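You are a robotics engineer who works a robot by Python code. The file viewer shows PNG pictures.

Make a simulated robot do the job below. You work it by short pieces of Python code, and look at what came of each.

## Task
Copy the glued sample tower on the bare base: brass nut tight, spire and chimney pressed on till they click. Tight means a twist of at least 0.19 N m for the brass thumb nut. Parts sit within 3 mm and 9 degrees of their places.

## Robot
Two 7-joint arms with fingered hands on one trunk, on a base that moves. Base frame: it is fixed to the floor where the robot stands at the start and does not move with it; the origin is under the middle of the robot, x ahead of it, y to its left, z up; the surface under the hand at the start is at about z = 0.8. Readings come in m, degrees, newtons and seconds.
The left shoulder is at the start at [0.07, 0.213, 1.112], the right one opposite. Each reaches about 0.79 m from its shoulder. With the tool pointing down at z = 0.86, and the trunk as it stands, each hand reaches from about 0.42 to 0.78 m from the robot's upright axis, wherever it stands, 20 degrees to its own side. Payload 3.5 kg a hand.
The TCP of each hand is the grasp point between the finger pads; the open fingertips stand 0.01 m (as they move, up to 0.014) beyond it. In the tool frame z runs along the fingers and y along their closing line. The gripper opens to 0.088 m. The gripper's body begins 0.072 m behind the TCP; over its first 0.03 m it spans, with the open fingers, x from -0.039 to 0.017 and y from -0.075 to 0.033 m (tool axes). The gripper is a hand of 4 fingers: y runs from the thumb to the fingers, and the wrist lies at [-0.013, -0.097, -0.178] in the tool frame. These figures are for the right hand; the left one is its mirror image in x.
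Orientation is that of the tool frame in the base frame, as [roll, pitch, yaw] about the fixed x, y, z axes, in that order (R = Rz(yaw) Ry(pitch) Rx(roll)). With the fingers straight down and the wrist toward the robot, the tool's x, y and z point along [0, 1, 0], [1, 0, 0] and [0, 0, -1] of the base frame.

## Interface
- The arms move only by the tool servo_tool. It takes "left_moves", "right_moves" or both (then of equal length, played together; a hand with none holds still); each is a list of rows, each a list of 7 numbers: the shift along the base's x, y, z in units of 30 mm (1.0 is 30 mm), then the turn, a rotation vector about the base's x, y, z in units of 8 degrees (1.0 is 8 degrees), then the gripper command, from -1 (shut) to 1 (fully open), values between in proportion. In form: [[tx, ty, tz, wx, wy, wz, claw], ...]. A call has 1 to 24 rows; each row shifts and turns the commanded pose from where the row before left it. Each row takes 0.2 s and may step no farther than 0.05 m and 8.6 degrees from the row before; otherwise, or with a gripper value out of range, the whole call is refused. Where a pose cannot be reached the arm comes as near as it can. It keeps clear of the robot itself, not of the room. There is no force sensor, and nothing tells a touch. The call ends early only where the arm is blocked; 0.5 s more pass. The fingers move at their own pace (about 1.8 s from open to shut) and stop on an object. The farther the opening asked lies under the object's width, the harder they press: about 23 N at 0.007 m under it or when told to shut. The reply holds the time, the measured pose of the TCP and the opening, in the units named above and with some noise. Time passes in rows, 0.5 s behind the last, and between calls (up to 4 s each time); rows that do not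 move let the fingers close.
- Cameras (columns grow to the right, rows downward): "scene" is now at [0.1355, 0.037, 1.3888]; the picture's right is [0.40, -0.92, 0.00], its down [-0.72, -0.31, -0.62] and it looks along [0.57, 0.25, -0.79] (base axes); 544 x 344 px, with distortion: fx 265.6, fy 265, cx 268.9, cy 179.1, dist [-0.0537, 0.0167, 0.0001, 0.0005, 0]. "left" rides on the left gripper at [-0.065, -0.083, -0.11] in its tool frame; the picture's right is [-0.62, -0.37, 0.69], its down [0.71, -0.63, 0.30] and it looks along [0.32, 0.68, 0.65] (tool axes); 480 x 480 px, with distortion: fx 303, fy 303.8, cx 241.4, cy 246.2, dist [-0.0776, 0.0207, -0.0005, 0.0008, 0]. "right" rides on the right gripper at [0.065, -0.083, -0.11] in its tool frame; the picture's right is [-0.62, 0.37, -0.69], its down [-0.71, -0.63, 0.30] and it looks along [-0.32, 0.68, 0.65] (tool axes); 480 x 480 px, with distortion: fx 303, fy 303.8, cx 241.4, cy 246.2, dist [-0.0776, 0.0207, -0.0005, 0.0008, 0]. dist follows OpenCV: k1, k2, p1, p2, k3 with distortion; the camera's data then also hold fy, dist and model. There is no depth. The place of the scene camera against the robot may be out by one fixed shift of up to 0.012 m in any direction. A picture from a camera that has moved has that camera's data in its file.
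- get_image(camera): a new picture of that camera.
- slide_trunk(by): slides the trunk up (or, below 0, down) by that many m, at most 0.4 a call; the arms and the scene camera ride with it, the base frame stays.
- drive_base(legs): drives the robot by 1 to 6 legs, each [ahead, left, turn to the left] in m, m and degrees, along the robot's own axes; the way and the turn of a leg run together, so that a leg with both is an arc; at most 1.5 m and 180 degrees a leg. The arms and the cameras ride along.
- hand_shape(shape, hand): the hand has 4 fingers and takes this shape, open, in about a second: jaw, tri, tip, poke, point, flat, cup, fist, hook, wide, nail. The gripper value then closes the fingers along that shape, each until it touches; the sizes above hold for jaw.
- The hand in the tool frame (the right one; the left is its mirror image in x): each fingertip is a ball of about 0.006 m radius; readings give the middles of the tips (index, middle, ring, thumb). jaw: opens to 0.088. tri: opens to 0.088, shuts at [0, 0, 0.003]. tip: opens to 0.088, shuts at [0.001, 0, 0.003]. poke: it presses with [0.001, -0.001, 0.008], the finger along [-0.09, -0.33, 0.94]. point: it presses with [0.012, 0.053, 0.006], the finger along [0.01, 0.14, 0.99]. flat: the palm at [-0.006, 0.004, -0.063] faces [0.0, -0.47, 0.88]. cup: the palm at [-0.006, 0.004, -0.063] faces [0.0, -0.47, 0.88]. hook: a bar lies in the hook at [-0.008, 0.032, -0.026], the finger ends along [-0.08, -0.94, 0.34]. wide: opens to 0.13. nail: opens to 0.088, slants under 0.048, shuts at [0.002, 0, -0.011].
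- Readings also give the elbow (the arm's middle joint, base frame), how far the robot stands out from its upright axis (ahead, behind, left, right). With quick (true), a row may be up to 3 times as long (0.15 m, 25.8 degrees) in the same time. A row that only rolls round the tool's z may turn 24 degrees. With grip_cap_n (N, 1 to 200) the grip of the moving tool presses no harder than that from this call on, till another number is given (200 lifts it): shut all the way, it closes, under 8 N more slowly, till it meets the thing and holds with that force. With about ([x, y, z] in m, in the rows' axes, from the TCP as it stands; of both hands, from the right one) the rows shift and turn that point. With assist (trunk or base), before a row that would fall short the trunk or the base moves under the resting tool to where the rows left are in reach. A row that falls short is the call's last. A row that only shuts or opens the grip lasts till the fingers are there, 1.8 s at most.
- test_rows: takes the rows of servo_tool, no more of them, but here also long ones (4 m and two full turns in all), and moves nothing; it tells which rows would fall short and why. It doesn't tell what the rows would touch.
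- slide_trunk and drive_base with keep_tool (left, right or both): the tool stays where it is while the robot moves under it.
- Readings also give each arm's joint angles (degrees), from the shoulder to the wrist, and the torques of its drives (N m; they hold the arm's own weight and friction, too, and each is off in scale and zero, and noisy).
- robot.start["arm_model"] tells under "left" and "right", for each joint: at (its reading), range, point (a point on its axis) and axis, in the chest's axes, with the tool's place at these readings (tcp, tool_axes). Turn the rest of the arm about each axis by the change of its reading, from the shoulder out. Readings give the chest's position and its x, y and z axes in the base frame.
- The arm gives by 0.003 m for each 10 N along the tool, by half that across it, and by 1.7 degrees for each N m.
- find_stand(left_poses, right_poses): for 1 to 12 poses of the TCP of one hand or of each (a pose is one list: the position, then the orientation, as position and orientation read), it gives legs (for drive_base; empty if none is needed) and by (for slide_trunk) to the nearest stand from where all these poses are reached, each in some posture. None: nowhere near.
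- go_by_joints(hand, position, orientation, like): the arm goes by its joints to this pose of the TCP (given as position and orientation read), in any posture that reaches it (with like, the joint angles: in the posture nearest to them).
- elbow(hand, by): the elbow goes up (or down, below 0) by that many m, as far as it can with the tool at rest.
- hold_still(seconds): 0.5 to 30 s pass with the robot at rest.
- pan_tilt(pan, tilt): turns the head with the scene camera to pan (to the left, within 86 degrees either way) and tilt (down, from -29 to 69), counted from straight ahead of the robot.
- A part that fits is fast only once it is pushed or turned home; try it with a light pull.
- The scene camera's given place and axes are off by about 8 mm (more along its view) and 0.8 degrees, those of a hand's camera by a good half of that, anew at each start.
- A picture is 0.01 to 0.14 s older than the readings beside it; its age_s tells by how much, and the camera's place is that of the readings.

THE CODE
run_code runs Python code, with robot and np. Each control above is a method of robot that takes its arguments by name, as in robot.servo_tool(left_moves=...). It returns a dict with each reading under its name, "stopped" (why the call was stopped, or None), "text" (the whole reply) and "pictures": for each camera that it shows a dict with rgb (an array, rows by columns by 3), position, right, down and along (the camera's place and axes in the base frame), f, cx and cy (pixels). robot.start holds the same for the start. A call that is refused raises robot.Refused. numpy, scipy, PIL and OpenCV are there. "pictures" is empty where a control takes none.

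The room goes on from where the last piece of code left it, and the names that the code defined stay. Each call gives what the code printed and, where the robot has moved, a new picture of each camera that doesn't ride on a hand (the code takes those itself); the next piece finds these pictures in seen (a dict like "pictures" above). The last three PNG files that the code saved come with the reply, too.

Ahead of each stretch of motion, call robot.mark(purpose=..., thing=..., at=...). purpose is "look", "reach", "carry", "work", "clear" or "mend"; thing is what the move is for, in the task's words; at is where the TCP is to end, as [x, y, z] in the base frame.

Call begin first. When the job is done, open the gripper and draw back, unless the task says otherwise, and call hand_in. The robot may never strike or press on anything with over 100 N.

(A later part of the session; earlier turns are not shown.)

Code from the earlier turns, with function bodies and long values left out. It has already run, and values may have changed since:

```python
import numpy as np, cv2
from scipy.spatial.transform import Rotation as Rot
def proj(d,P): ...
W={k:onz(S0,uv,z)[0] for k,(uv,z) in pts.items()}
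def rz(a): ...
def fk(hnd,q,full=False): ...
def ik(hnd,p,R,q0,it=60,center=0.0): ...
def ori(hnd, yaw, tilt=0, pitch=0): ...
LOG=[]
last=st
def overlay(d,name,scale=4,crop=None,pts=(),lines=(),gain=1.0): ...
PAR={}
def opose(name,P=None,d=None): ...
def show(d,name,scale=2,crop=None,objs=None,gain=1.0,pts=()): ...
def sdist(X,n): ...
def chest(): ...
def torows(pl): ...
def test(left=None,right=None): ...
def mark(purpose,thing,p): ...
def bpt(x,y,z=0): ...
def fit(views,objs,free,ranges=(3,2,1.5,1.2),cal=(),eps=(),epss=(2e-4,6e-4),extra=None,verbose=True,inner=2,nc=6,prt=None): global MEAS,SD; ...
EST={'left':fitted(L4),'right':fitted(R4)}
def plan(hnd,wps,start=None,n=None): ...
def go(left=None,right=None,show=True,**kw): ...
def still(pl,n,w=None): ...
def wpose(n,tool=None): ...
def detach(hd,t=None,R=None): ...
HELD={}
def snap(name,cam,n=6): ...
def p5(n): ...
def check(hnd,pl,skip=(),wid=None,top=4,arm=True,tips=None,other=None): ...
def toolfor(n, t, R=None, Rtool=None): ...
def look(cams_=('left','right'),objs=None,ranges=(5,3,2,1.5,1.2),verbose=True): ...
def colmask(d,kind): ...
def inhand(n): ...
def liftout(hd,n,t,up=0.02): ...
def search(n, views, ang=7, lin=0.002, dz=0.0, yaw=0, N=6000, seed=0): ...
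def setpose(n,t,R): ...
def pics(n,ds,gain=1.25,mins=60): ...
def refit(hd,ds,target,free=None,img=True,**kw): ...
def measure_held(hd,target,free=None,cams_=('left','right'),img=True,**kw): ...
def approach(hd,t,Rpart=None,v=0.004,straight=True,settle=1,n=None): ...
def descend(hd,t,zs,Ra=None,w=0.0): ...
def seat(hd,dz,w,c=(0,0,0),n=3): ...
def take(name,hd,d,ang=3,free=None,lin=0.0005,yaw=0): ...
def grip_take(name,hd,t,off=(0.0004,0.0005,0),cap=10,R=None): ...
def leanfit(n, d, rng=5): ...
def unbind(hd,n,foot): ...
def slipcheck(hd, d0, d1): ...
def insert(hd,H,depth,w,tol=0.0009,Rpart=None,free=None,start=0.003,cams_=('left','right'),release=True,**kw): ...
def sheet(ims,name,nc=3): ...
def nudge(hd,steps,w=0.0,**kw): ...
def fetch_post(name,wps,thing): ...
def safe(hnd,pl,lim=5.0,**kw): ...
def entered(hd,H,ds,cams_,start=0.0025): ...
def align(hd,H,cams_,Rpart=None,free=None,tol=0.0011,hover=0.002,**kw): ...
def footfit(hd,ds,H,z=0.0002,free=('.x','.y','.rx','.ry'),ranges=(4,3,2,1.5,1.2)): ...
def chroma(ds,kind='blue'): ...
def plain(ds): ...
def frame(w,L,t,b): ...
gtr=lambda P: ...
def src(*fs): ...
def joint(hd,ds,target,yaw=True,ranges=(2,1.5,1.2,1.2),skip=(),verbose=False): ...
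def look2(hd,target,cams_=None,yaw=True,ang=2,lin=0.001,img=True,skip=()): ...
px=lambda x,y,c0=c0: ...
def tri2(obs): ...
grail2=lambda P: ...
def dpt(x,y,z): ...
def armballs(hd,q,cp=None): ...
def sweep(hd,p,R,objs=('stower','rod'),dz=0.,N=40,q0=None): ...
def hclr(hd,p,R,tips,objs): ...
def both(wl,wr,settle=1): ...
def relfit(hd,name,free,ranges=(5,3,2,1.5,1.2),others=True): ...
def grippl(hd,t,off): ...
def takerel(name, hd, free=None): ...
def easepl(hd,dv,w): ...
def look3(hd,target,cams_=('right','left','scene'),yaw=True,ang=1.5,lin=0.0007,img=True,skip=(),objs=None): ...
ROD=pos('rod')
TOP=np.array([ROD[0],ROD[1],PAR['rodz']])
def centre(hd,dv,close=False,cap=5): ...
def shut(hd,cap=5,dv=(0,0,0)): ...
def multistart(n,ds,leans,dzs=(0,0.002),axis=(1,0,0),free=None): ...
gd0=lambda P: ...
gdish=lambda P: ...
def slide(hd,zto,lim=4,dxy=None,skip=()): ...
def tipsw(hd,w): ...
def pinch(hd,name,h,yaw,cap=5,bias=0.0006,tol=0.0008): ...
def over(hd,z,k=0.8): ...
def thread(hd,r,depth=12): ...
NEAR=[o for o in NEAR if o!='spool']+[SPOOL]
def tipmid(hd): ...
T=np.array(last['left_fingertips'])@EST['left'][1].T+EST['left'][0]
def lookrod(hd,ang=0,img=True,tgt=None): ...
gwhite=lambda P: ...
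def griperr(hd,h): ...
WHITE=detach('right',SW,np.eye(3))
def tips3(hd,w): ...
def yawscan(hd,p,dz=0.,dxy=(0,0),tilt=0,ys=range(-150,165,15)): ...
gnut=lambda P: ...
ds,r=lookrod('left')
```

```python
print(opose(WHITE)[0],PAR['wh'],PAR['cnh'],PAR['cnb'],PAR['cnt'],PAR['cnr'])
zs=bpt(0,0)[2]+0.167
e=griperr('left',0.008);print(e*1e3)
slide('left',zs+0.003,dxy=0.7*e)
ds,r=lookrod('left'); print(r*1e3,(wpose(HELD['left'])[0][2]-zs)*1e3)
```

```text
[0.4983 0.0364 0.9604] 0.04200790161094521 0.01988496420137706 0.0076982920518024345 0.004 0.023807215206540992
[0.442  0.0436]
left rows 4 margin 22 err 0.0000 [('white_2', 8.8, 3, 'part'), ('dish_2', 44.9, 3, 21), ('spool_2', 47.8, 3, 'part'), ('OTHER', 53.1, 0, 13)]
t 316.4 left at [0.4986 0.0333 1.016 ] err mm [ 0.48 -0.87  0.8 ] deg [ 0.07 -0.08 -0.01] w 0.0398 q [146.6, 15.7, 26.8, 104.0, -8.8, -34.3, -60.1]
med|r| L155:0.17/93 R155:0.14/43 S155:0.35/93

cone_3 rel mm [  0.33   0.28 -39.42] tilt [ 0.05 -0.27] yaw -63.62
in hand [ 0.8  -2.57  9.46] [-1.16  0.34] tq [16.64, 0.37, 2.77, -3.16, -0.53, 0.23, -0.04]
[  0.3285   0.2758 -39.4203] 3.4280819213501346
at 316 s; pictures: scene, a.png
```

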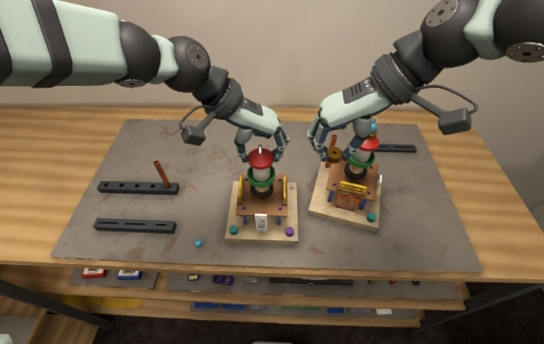

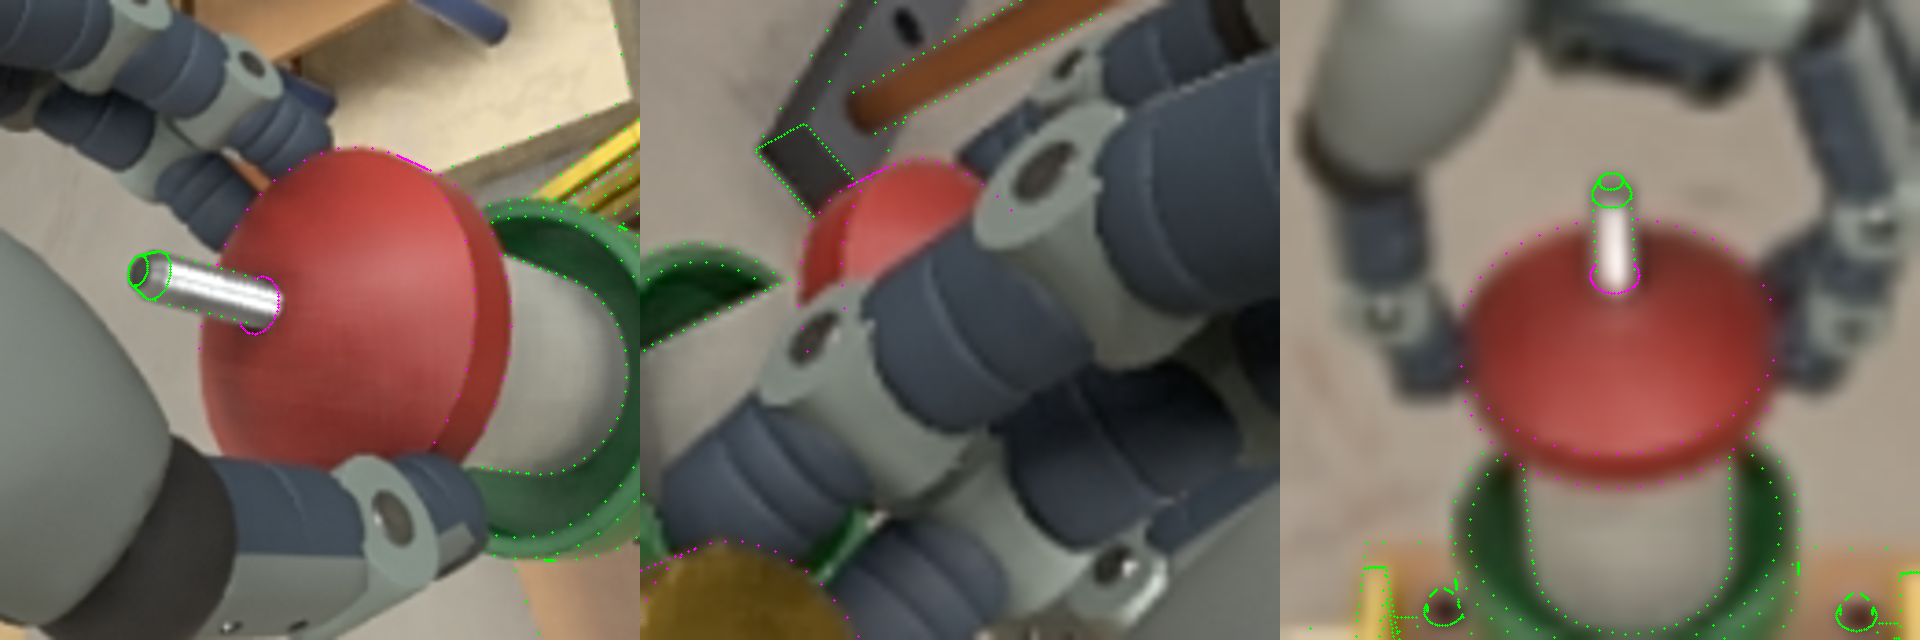

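```python
seat('left',0.0038,0.060,c=(-0.0002,-0.0002,0))
CONE=detach('left',np.array([ROD[0],ROD[1],zs]),np.eye(3))
NEAR.append(CONE) if CONE not in NEAR else None
print(NEAR)
ds=look(('left','right','scene'),NEAR)
print(type(ds)); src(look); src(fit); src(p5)
```

```text
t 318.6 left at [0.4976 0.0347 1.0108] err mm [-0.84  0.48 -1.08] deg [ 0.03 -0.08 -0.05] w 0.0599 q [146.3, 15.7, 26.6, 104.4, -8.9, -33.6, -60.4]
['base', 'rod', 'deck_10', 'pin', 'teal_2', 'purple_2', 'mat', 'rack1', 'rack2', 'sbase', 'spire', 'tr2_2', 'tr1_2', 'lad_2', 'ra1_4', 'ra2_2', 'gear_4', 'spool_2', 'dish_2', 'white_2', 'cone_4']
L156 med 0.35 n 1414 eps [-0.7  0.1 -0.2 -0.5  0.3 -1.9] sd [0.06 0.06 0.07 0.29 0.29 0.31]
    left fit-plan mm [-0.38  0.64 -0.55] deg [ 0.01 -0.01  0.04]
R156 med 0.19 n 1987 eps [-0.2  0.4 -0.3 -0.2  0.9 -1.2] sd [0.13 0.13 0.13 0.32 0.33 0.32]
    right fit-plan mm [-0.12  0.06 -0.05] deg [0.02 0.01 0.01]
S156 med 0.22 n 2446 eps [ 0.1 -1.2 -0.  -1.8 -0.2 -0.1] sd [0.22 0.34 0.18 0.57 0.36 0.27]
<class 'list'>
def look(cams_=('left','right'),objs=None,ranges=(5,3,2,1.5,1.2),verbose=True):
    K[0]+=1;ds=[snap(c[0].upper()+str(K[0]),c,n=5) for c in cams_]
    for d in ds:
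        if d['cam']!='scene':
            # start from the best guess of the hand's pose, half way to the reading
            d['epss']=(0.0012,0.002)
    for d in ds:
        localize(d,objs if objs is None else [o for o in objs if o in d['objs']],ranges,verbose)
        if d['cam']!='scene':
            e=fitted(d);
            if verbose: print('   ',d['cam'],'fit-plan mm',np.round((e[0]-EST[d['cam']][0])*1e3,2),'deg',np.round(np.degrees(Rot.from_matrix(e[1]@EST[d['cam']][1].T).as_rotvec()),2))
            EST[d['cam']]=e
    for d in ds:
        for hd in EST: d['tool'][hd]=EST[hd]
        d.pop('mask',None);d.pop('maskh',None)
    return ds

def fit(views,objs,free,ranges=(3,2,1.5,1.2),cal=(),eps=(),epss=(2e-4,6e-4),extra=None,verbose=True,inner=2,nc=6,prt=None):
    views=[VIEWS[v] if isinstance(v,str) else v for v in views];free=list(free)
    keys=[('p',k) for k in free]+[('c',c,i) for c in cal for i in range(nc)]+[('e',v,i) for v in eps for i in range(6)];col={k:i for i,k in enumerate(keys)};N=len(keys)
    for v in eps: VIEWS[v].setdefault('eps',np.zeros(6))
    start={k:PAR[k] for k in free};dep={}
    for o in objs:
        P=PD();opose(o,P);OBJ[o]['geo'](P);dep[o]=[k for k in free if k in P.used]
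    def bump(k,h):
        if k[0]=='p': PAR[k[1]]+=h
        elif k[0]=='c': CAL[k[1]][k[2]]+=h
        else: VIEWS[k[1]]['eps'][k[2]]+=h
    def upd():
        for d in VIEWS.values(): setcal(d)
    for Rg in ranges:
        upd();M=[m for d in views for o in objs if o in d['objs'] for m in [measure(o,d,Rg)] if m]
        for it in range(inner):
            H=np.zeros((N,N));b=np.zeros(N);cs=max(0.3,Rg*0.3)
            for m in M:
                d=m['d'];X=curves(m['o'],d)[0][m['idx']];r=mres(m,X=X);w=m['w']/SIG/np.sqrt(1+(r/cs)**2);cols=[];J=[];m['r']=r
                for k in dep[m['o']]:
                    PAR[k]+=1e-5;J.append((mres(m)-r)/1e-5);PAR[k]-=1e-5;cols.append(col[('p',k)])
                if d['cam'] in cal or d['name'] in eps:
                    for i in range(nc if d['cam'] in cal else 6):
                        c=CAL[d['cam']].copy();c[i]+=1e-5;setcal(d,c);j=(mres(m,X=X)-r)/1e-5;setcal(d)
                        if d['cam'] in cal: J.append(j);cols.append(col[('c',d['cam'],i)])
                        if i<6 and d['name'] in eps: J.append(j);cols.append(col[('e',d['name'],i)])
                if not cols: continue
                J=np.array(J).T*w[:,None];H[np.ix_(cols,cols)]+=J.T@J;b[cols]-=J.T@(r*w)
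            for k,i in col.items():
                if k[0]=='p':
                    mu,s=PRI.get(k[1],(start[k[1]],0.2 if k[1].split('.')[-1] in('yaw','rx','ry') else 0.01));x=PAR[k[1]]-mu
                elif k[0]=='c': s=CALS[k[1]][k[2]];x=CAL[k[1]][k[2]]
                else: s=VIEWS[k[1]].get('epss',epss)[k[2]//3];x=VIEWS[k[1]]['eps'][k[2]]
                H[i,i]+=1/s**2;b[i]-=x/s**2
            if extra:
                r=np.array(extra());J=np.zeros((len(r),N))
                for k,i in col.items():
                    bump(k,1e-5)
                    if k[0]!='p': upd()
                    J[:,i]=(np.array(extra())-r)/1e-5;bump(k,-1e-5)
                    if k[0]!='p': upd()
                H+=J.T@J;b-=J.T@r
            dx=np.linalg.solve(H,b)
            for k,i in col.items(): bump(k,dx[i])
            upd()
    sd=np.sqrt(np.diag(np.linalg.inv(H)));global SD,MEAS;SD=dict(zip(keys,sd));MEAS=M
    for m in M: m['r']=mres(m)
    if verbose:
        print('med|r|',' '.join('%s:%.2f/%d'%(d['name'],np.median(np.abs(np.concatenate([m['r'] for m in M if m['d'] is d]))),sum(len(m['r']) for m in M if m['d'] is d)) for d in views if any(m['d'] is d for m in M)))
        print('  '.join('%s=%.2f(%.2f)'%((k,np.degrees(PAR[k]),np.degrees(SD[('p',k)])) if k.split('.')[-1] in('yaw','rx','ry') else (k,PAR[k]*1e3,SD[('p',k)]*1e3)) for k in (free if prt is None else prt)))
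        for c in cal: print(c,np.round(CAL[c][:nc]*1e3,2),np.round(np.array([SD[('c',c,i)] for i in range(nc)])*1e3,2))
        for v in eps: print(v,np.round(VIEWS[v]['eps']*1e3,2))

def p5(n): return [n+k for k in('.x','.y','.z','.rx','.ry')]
at 319 s; pictures: scene
```

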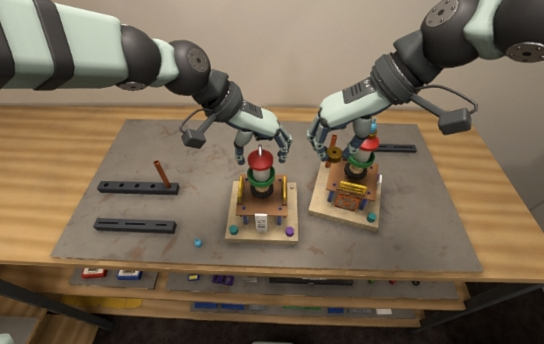

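```python
fit(ds,[CONE],p5(CONE))
print((opose(CONE)[0]-bpt(0,0))*1e3)
d=ds[0]
uv=proj(d,np.array([TOP-[0,0,0.012]]))[0];s=40
im1=show(d,None,12,(int(uv[0])-s,int(uv[1])-s,int(uv[0])+s,int(uv[1])+s),gain=1.0)
im2=show(d,None,2,(0,0,480,480),gain=1.2)
sheet([im1.resize((960,960)),im2.resize((960,960))],'a.png',2)
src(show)
```

```text
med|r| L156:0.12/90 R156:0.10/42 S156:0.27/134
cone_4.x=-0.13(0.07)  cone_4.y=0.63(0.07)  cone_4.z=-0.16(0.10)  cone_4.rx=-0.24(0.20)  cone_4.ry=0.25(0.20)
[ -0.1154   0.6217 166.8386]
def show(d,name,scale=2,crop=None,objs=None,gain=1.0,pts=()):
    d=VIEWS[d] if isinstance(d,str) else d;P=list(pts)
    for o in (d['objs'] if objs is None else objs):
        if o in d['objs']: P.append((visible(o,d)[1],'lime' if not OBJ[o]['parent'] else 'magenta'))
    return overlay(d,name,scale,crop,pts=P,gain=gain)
at 319 s; pictures: a.png
```

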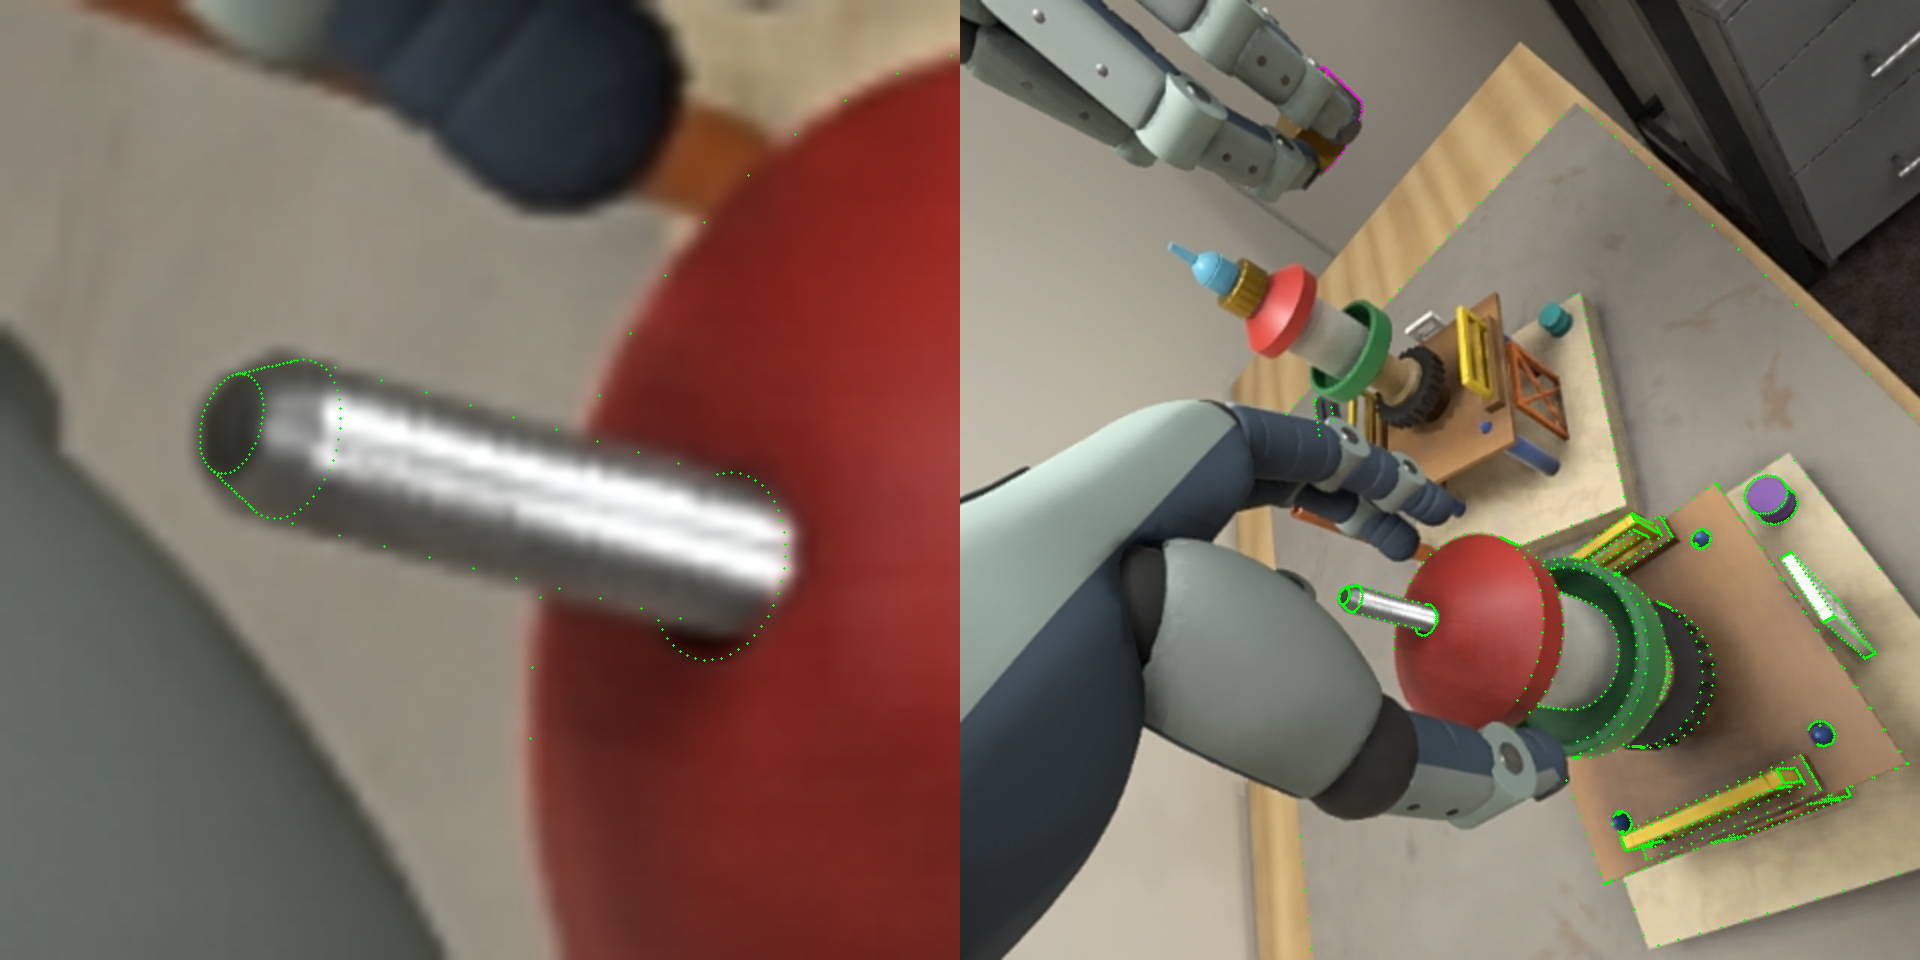

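```python
hd='right';p0,R0=EST[hd]
pt=np.array([ROD[0],ROD[1],1.05])
print(yawscan('right',pt,ys=range(-90,195,15)))
for y0 in (150,135,120):
    pl=[(p0,R0,0.),(np.array([ROD[0],ROD[1],1.07]),ori(hd,y0),0.)]+[(pt,ori(hd,y),0.) for y in np.linspace(y0,-75,16)]
    r=robot.test_rows(right_moves=torows(pl));print(y0,r['text'][:700])
cp,cR=chest();q=np.array(last['right_joint angles'])
for y in list(range(90,151,15))+list(range(135,-76,-15)):
    q,e,m=ik(hd,cR.T@(pt-cp),cR.T@ori(hd,y),q,30,0.1);F=armballs(hd,q,cp)
    print(y,np.round(q),round(e,4),round(m),'elbow',np.round(F[5],2),'stower',int((sdist(F,'stower')-0.052).min()*1e3))
```

```text
-90:- -75:- -60:- -45:- -30:5 -15:13 0:21 15:27 30:31 45:34 60:35 75:35 90:36 105:34 120:29 135:24 150:20 165:9 180:0
150 right hand would fall short: row 14, 15, 16, 17 (row 14: the arm would meet the other arm; short by 0.001 m and 10.0 degrees; no clear posture reaches the last pose from here; it does with the base 0.141 m ahead and 0.141 to the left; it does with the tool turned by [24.0, 18.0, 0.0] degrees about the base axes; with assist the robot looks for a place from which the rows are in reach)
right fingertips at the last pose, as now bent (base frame): [[0.461, 0.214, 1.048], [0.45, 0.205, 1.048], [0.428, 0.212, 1.106], [0.436, 0.235, 1.049]]
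135 right hand would fall short: row 14, 15, 16, 17 (row 14: the arm would meet the other arm; short by 0.001 m and 13.0 degrees; no clear posture reaches the last pose from here; it does with the base 0.141 m ahead and 0.141 to the left; it does with the tool turned by [24.0, 18.0, 0.0] degrees about the base axes; with assist the robot looks for a place from which the rows are in reach)
right fingertips at the last pose, as now bent (base frame): [[0.461, 0.214, 1.048], [0.45, 0.205, 1.048], [0.428, 0.212, 1.106], [0.436, 0.235, 1.049]]
120 right hand would fall short: row 13, 14, 15, 16, 17 (row 13: the arm would meet the other arm; short by 0.0 m and 3.0 degrees; no clear posture reaches the last pose from here; it does with the base 0.141 m ahead and 0.141 to the left; it does with the tool turned by [24.0, 18.0, 0.0] degrees about the base axes; with assist the robot looks for a place from which the rows are in reach)
right fingertips at the last pose, as now bent (base frame): [[0.461, 0.214, 1.048], [0.45, 0.205, 1.048], [0.428, 0.212, 1.106], [0.436, 0.235, 1.049]]
90 [133.  16.  58.  90.  22. -43. -77.] 0.0 37 elbow [ 0.32 -0.27  1.3 ] stower 134
105 [131.  13.  56.  82.  19. -56. -89.] 0.0 36 elbow [ 0.33 -0.26  1.29] stower 134
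120 [129.   8.  53.  74.  15. -69. -99.] 0.0 31 elbow [ 0.34 -0.23  1.28] stower 140
135 [ 127.    2.   48.   65.    8.  -81. -107.] 0.0 25 elbow [ 0.35 -0.2   1.27] stower 147
150 [ 125.   -4.   45.   57.   -2.  -93. -111.] 0.0 19 elbow [ 0.35 -0.17  1.26] stower 147
135 [ 127.    2.   47.   66.    2.  -81. -103.] 0.0 25 elbow [ 0.35 -0.2   1.27] stower 143
120 [130.   7.  50.  74.   8. -69. -95.] 0.0 30 elbow [ 0.34 -0.23  1.29] stower 139
105 [132.  12.  53.  83.  14. -56. -86.] 0.0 35 elbow [ 0.33 -0.25  1.29] stower 134
90 [133.  16.  57.  90.  20. -44. -76.] 0.0 37 elbow [ 0.32 -0.27  1.3 ] stower 134
75 [134.  18.  60.  96.  27. -32. -65.] 0.0 36 elbow [ 0.32 -0.28  1.3 ] stower 141
60 [135.  19.  64. 101.  35. -21. -52.] 0.0 35 elbow [ 0.31 -0.28  1.3 ] stower 153
45 [136.  17.  68. 104.  44. -13. -37.] 0.0 34 elbow [ 0.31 -0.28  1.31] stower 170
30 [137.  13.  70. 105.  53.  -8. -21.] 0.0 31 elbow [ 0.31 -0.25  1.32] stower 190
15 [139.   7.  70. 104.  60.  -7.  -5.] 0.0 24 elbow [ 0.3  -0.22  1.33] stower 209
0 [142.  -0.  68. 100.  65. -11.  10.] 0.0 19 elbow [ 0.29 -0.18  1.34] stower 229
-15 [146.  -9.  64.  95.  68. -19.  23.] 0.0 14 elbow [ 0.27 -0.14  1.34] stower 246
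-30 [148. -17.  59.  87.  71. -29.  32.] 0.0 6 elbow [ 0.26 -0.1   1.34] stower 261
-45 [143. -23.  59.  75.  84. -34.  34.] 0.0037 0 elbow [ 0.27 -0.08  1.31] stower 270
-60 [145. -23.  56.  77.  84. -41.  45.] 0.0307 0 elbow [ 0.27 -0.08  1.32] stower 259
-75 [145. -23.  53.  77.  84. -48.  56.] 0.0545 0 elbow [ 0.27 -0.08  1.32] stower 248
at 319 s; pictures: scene
```

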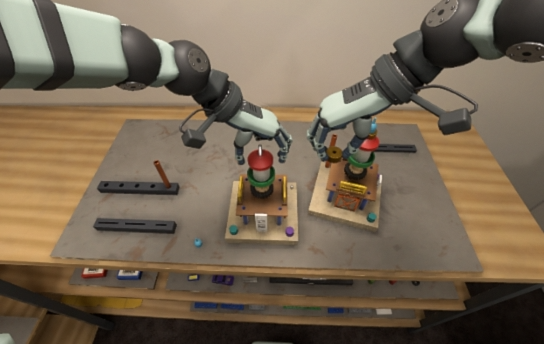

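```python
pL0,RL0=EST['left'];pR0,RR0=EST['right']
nr=HELD['right']
LW=np.array([0.44,0.185,1.0])
wl=[dict(p=pL0+[0,0,0.052],r=0.012,v=0.02),dict(p=np.array([0.47,0.11,1.06]),r=0.03,v=0.03),dict(p=LW,R=ori('left',-78),w=0.05,v=0.03)]
a,Ra=toolfor(nr,TOP+[0,0,0.007],Rtool=ori('right',140));print(a,np.degrees(Rot.from_matrix(Ra@ori('right',140).T).as_rotvec()))
wr=[dict(p=a+[0,-0.03,0.012],R=rz(-12)@Ra,v=0.02,r=0.02),dict(p=a,R=Ra,v=0.012)]
pL=plan('left',wl);pR=plan('right',wr);print(len(pL),len(pR))
pR=[pR[0]]*4+pR
N=max(len(pL),len(pR));pL=still(plan('left',wl,n=N-3),3);pR=still(pR,1)
print(len(pL),len(pR))
check('left',pL,other=pR,top=4,skip=(CONE,));check('right',pR,other=pL,top=4)
test(pL,None)
```

```text
[0.498  0.036  1.0635] [0.5852 1.004  0.    ]
11 10
15 15
left rows 14 margin 9 err 0.0000 [('rod', 7.7, 4, 32), ('white_2', 16.1, 0, 10), ('dish_2', 45.6, 0, 21), ('OTHER', 50.0, 2, 14)]
right rows 14 margin 23 err 0.0000 [('rod', 10.8, 11, 'part'), ('cone_4', 31.2, 12, 'part'), ('OTHER', 50.0, 2, 26), ('white_2', 50.1, 12, 'part')]
left every row is in reach
left fingertips at the last pose, as now bent (base frame): [[0.351, 0.304, 0.996], [0.363, 0.312, 0.997], [0.351, 0.355, 1.048], [0.316, 0.368, 0.998]]
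at 319 s; pictures: scene
```

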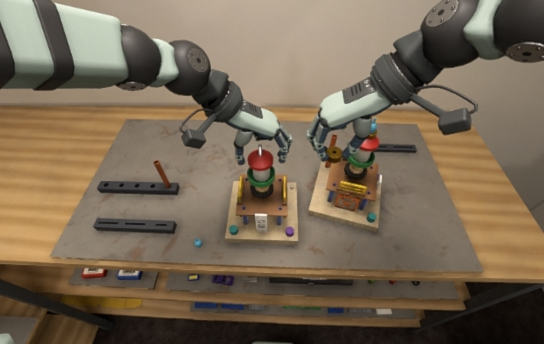

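```python
up=pL0+[0,0,0.054]
mark('clear','red cone',up)
pl=plan('left',[dict(p=up,v=0.02)]);go(left=pl)
wl=[dict(p=np.array([0.47,0.11,1.062]),r=0.03,v=0.03),dict(p=LW,R=ori('left',-78),w=0.05,v=0.03)]
pR=plan('right',wr);pR=still([pR[0]]+pR,1);pL=still(plan('left',wl,n=len(pR)-4),3)
safe('left',pL,6,other=pR,top=3);safe('right',pR,6,other=pL,top=3)
mark('carry','brass nut',toolfor(nr,TOP,Rtool=Ra)[0])
go(left=pL,right=pR)
ds,r=lookrod('right');print(r*1e3)
```

```text
t 319.8 left at [0.499  0.0319 1.0663] err mm [ 0.95 -2.93  1.  ] deg [-0.02 -0.06  0.  ] w 0.0594 q [151.0, 16.4, 28.7, 100.5, -8.5, -41.5, -56.2]
left rows 11 margin 8 err 0.0000 [('rod', 9.5, 1, 32), ('cone_4', 32.4, 2, 32), ('white_2', 50.5, 2, 21)]
right rows 11 margin 23 err 0.0000 [('rod', 10.8, 8, 'part'), ('cone_4', 31.2, 9, 'part'), ('white_2', 50.1, 9, 'part')]
t 323.2 left at [0.4405 0.1809 1.0033] err mm [ 0.53 -4.15  3.28] deg [-0.14  0.06  0.2 ] w 0.0513 q [163.6, 32.7, 4.7, 120.6, -5.5, -38.4, -80.6]
t 323.2 right at [0.4974 0.0343 1.0648] err mm [-0.58 -1.62  1.37] deg [0.26 0.03 0.11] w 0.0199 q [127.7, 1.7, 48.8, 62.9, 6.2, -87.1, -109.0]
med|r| R157:0.21/107 L157:0.10/46 S157:0.29/95

nut_1 rel mm [ 1.15 -0.82  8.16] tilt [ 0.16 -0.41] yaw 83.17
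in hand [-1.53 -0.26 10.76] [0.2  0.85] tq [19.26, 1.6, 2.56, -4.36, -0.54, -0.21, 0.12]
[ 1.1471 -0.8217  8.1629]
at 323 s; pictures: scene, a.png
```

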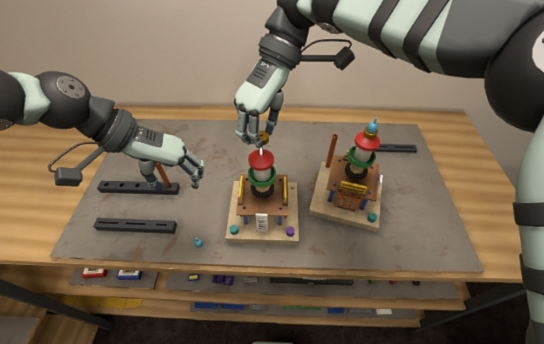

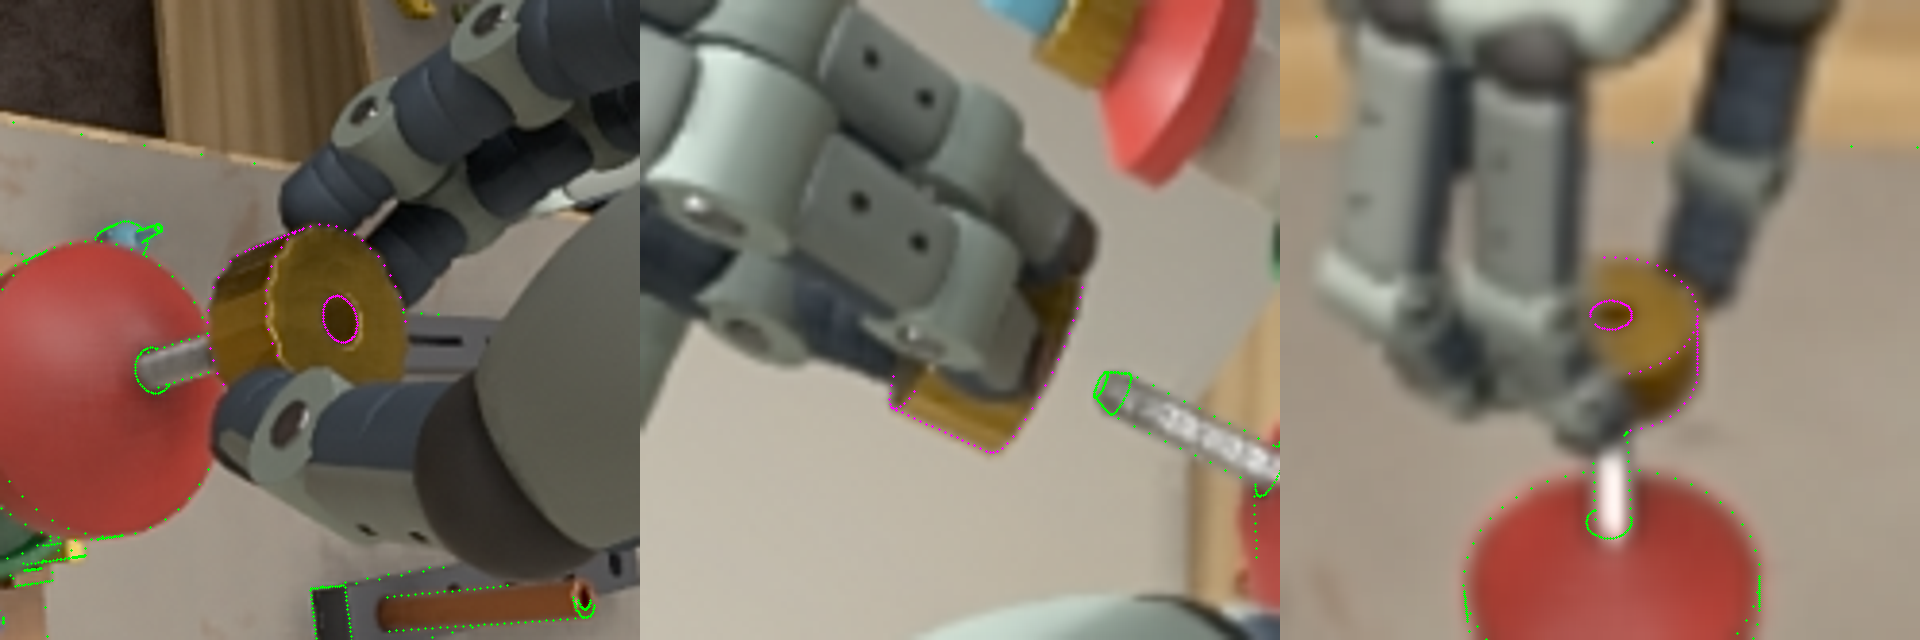

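```python
d=ds[1]
uv=proj(d,np.array([TOP-[0,0,0.010]]))[0];s=24
im1=overlay(d,None,20,(int(uv[0])-s,int(uv[1])-s,int(uv[0])+s,int(uv[1])+s),pts=[(proj(d,np.array([TOP+[0.005,0,-z*1e-3] for z in range(0,25,5)])),'red')],gain=1.0)
im2=show(d,None,2,(0,0,480,480),gain=1.2)
sheet([im1.resize((960,960)),im2.resize((960,960))],'a.png',2)
```

```text
at 323 s; pictures: a.png
```

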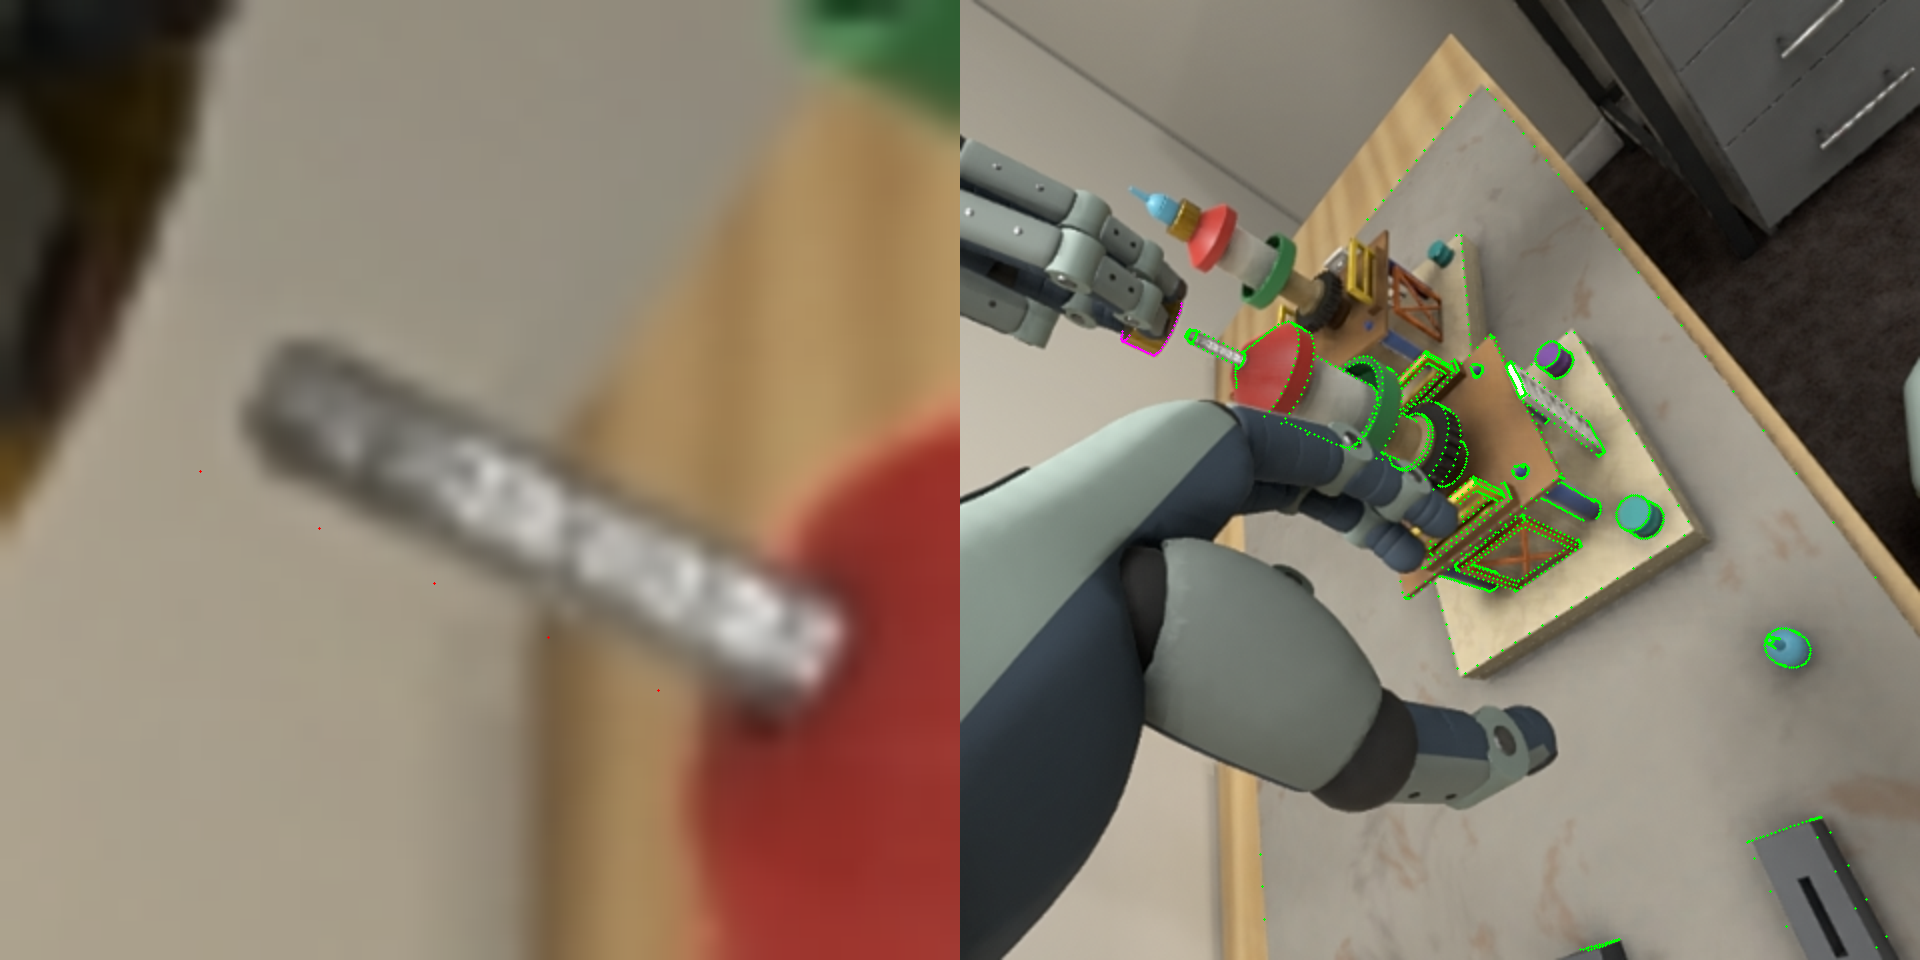

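```python
over('right',0.001,k=0.65); ds,r=lookrod('right'); print(r*1e3)
```

```text
t 323.9 right at [0.4968 0.0355 1.0555] err mm [-0.93  0.16 -1.85] deg [ 0.49  0.29 -0.04] w 0.0199 q [127.4, 1.8, 48.5, 64.1, 5.9, -85.8, -109.2]
med|r| R158:0.19/105 L158:0.10/42 S158:0.21/100

nut_1 rel mm [-0.02 -0.55  1.57] tilt [ 0.46 -0.38] yaw 83.22
in hand [-1.4  -0.33 10.67] [-0.01  0.66] tq [18.98, 2.78, 2.54, -4.08, -0.59, -0.21, 0.06]
[-0.0167 -0.5528  1.5667]
at 324 s; pictures: scene, a.png
```

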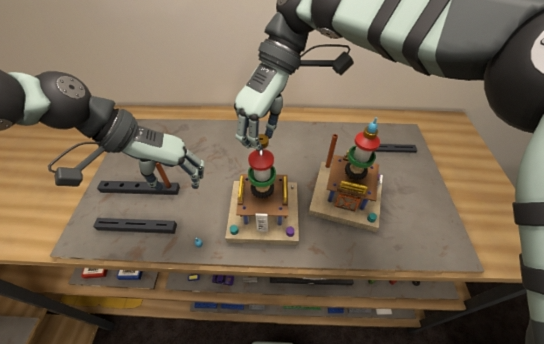

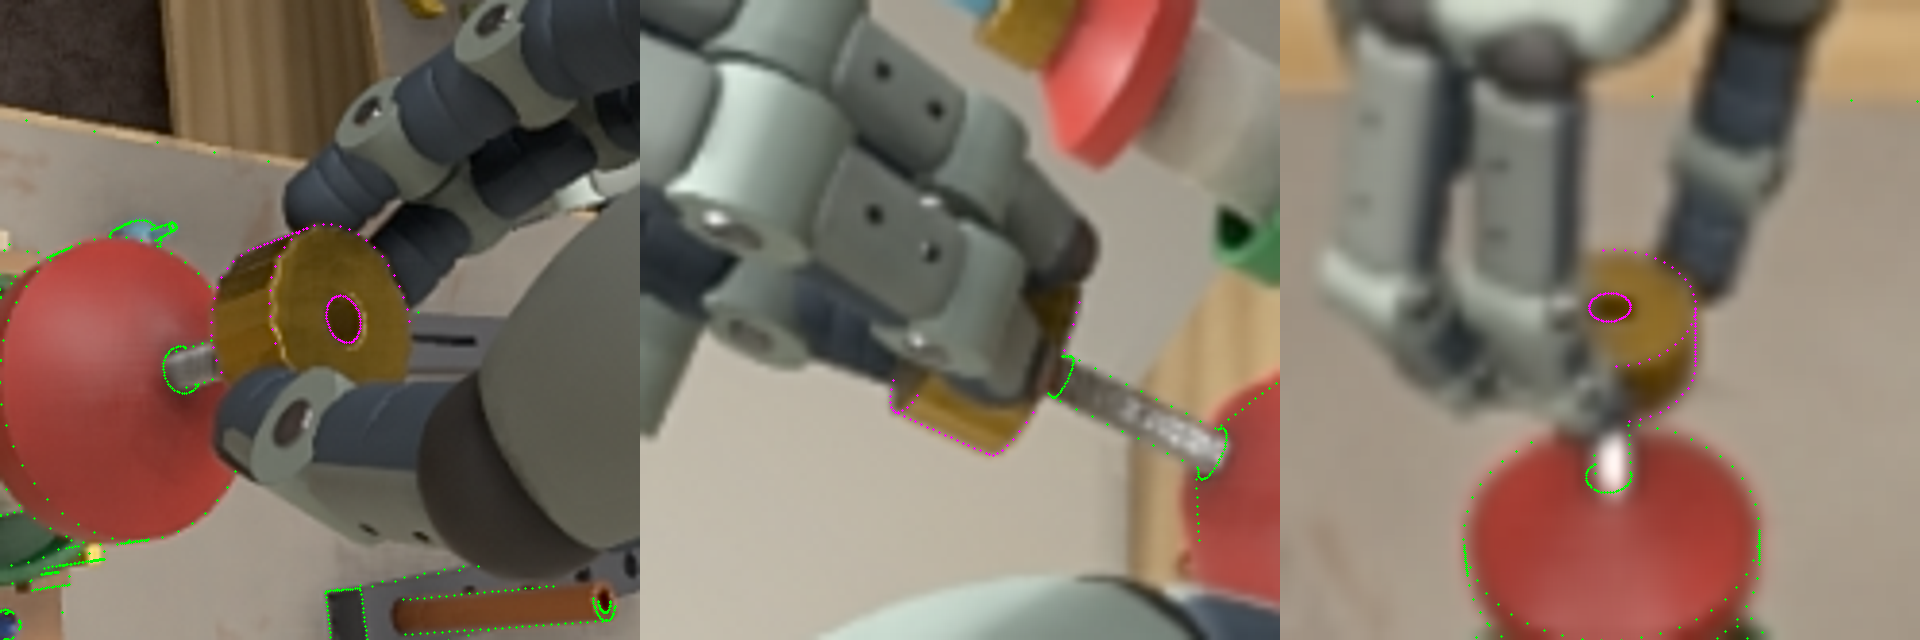

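```python
nudge('right',[(0,0.45,-1.6),(0,0,-1.2),(0,0,-1.2),(0,0,-1.1)])
ds,r=lookrod('right'); print(r*1e3)
```

```text
t 325.2 right at [0.4966 0.0359 1.0516] err mm [-0.77  0.22 -1.12] deg [ 0.03  0.04 -0.1 ] w 0.0209 q [127.1, 1.9, 48.2, 64.7, 5.7, -85.1, -109.3]
med|r| R159:0.32/104 L159:0.07/41 S159:0.21/90

nut_1 rel mm [-0.3  -0.19 -4.13] tilt [-1.64 -2.8 ] yaw 83.24
in hand [-1.4  -0.47 10.34] [3.18 0.72] tq [18.39, 2.36, 2.04, -4.24, -0.37, -0.35, 0.19]
[-0.2992 -0.1921 -4.1348]
at 325 s; pictures: scene, a.png
```

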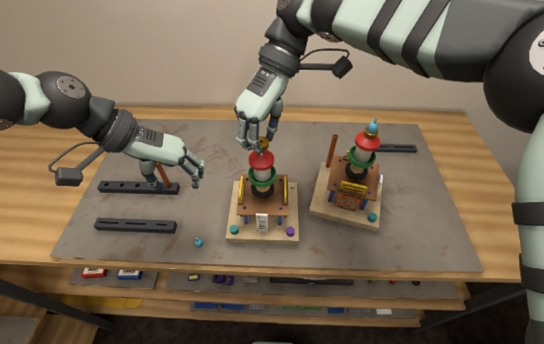

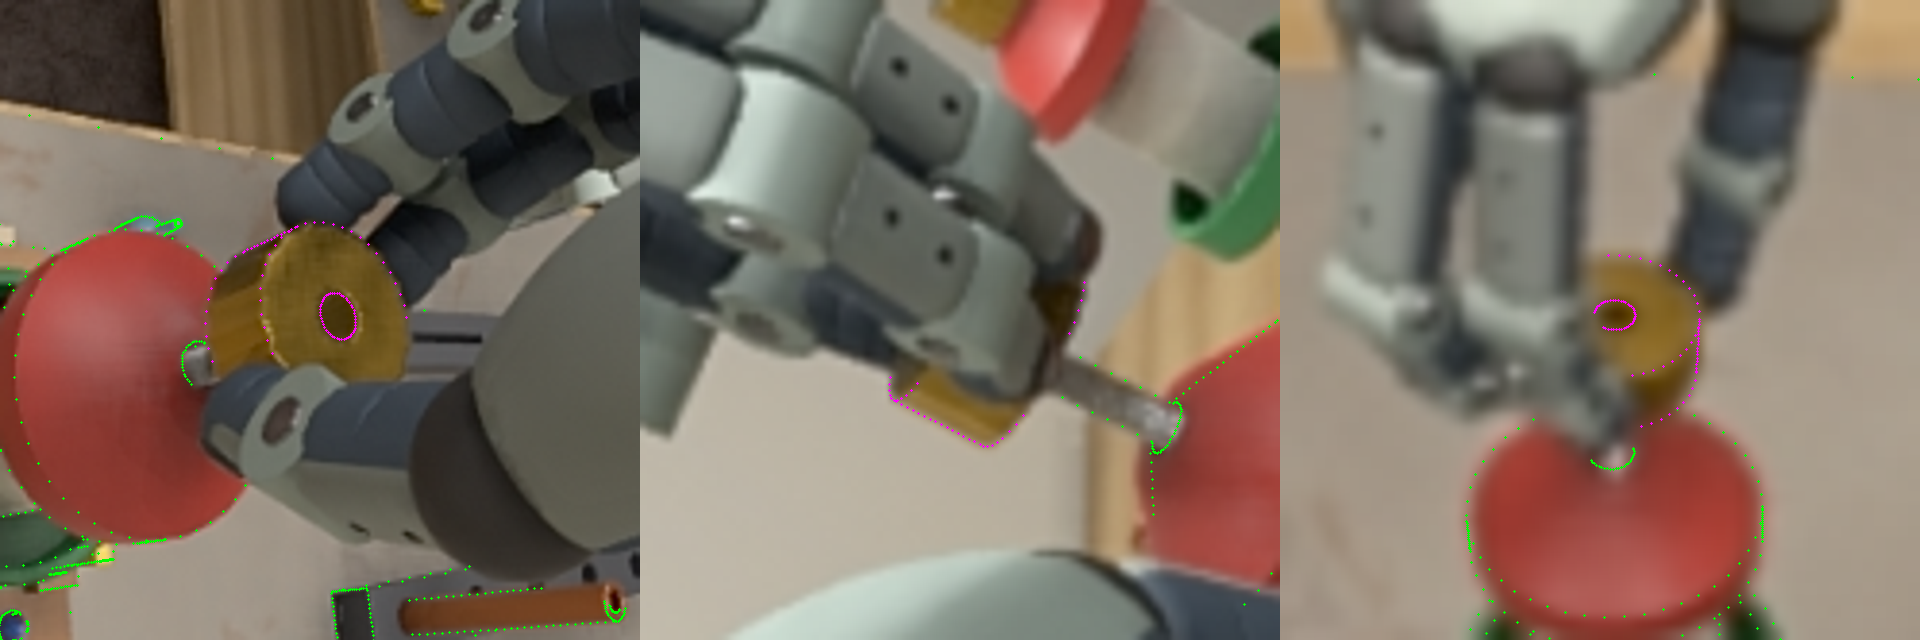

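```python
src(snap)
def tqs(hd='right',n=12):
    T=[];W=[];Q=[];F=[]
    for i in range(n):
        g=robot.get_image(camera='scene');T.append(g[hd+'_joint torques']);W.append(g[hd+'_grip_width']);Q.append(g[hd+'_joint angles']);F.append(g[hd+'_fingertips'])
    return np.array(T),np.array(W),np.array(Q),np.array(F)
T,W,Q,F=tqs();print(T.mean(0),T.std(0),W.mean(),W.std());print(F.mean(0)*1e3)
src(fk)
for L in LOG[-4:]: print(L['clock'],L['right_joint torques'],L['right_grip_width'],L['right_fingertips'])
```

```text
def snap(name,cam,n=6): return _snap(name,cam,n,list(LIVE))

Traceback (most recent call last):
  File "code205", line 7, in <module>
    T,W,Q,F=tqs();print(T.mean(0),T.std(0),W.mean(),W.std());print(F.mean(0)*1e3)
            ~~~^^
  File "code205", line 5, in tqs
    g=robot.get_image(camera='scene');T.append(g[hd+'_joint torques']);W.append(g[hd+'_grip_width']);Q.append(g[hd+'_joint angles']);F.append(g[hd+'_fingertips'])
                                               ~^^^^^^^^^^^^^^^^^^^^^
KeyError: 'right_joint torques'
at 325 s; pictures: none, as the robot has not moved
```

```python
g=robot.get_image(camera='scene');print(g.keys());print(g['text'][:500])
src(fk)
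for L in LOG[-6:]: print(L['clock'],L['right_joint torques'],L['right_grip_width'],L['right_fingertips'])
# noise of the torques of a resting arm
for hd in('left','right'):
    S=[];
    for a,b in zip(LOG[:-1],LOG[1:]):
        if hd+'_joint torques' in a and hd+'_joint torques' in b and np.abs(np.array(a[hd+'_joint angles'])-b[hd+'_joint angles']).max()<0.15: S.append(np.array(a[hd+'_joint torques'])-b[hd+'_joint torques'])
    S=np.array(S);print(hd,len(S),1.48*np.median(np.abs(S),axis=0)/1.414)
```

```text
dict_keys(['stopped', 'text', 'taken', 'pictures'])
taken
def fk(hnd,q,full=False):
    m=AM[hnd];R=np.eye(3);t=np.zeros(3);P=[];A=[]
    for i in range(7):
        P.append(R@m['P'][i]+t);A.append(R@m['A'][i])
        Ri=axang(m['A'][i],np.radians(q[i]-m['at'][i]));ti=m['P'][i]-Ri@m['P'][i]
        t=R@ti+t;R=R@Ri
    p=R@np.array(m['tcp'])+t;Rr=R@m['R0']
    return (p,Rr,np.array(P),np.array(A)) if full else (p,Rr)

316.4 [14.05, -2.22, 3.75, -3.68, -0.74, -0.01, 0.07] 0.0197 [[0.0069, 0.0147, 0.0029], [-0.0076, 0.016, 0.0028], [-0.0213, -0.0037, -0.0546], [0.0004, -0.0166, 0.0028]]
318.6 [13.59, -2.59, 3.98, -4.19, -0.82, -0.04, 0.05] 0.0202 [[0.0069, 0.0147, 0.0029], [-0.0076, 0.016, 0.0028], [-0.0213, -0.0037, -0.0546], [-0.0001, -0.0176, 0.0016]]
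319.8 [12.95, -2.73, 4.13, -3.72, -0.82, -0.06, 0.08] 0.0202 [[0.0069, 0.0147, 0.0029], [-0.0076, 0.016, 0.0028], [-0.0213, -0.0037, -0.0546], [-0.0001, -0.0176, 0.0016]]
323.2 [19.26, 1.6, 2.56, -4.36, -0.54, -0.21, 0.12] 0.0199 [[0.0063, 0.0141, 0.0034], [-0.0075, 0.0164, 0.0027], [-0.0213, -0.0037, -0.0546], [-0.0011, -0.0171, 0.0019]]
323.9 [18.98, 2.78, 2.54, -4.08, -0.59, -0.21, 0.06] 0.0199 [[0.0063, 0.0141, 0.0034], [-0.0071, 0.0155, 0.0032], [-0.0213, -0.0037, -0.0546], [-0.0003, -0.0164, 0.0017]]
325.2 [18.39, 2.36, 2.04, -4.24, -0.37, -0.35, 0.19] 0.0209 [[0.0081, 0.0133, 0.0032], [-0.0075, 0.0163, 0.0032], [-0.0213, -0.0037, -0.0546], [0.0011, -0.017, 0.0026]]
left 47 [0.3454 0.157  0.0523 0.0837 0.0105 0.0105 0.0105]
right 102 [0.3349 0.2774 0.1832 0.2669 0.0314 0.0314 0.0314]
at 325 s; pictures: none, as the robot has not moved
```

```python
def jac(hd,q,pt=None):
    cp,cR=chest();p,R,P,A=fk(hd,np.array(q,float),True);P=P@cR.T+cp;A=A@cR.T;p=cR@p+cp if pt is None else pt
    return np.hstack([np.cross(A,p-P),A])   # rows: joints; tau_ext = J @ [F,M]
TS=np.array([0.5,0.45,0.3,0.3,0.04,0.04,0.04])
def force(hd,L1,L0,mz=False):
    J=jac(hd,L1[hd+'_joint angles'])[:,[0,1,2,5] if mz else [0,1,2]];dt=np.array(L1[hd+'_joint torques'])-np.mean([L[hd+'_joint torques'] for L in L0],0)
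    A=-J/TS[:,None];x=np.linalg.lstsq(A,dt/TS,rcond=None)[0];return x,np.sqrt(np.diag(np.linalg.inv(A.T@A)))
print(np.round(jac('right',last['right_joint angles']),3))
print(force('right',LOG[-1],LOG[-3:-1]))
multistart_src=None
n=HELD['right'];d=ds[0]
uv=proj(d,wpose(n)[0][None]+[0,0,0.006])[0];s=45
ims=[show(d,None,10,(int(uv[0])-s,int(uv[1])-s,int(uv[0])+s,int(uv[1])+s),gain=1.6).resize((900,900))]
d=ds[1];uv=proj(d,wpose(n)[0][None]+[0,0,0.003])[0];s=30
ims.append(show(d,None,15,(int(uv[0])-s,int(uv[1])-s,int(uv[0])+s,int(uv[1])+s),gain=1.4).resize((900,900)))
sheet(ims,'a.png',2)
```

```text
[[ 0.057  0.     0.393 -0.001 -1.     0.   ]
 [ 0.196 -0.279  0.148  0.603 -0.    -0.798]
 [-0.146  0.282  0.209  0.798 -0.034  0.602]
 [-0.289 -0.006 -0.198 -0.431  0.667  0.608]
 [ 0.007 -0.083 -0.042 -0.541  0.349 -0.766]
 [ 0.16   0.113 -0.042  0.357 -0.729 -0.584]
 [-0.027 -0.016  0.008 -0.474  0.398 -0.786]]
(array([0.0087, 1.695 , 0.9831]), array([0.3986, 0.4014, 0.631 ]))
at 325 s; pictures: a.png
```

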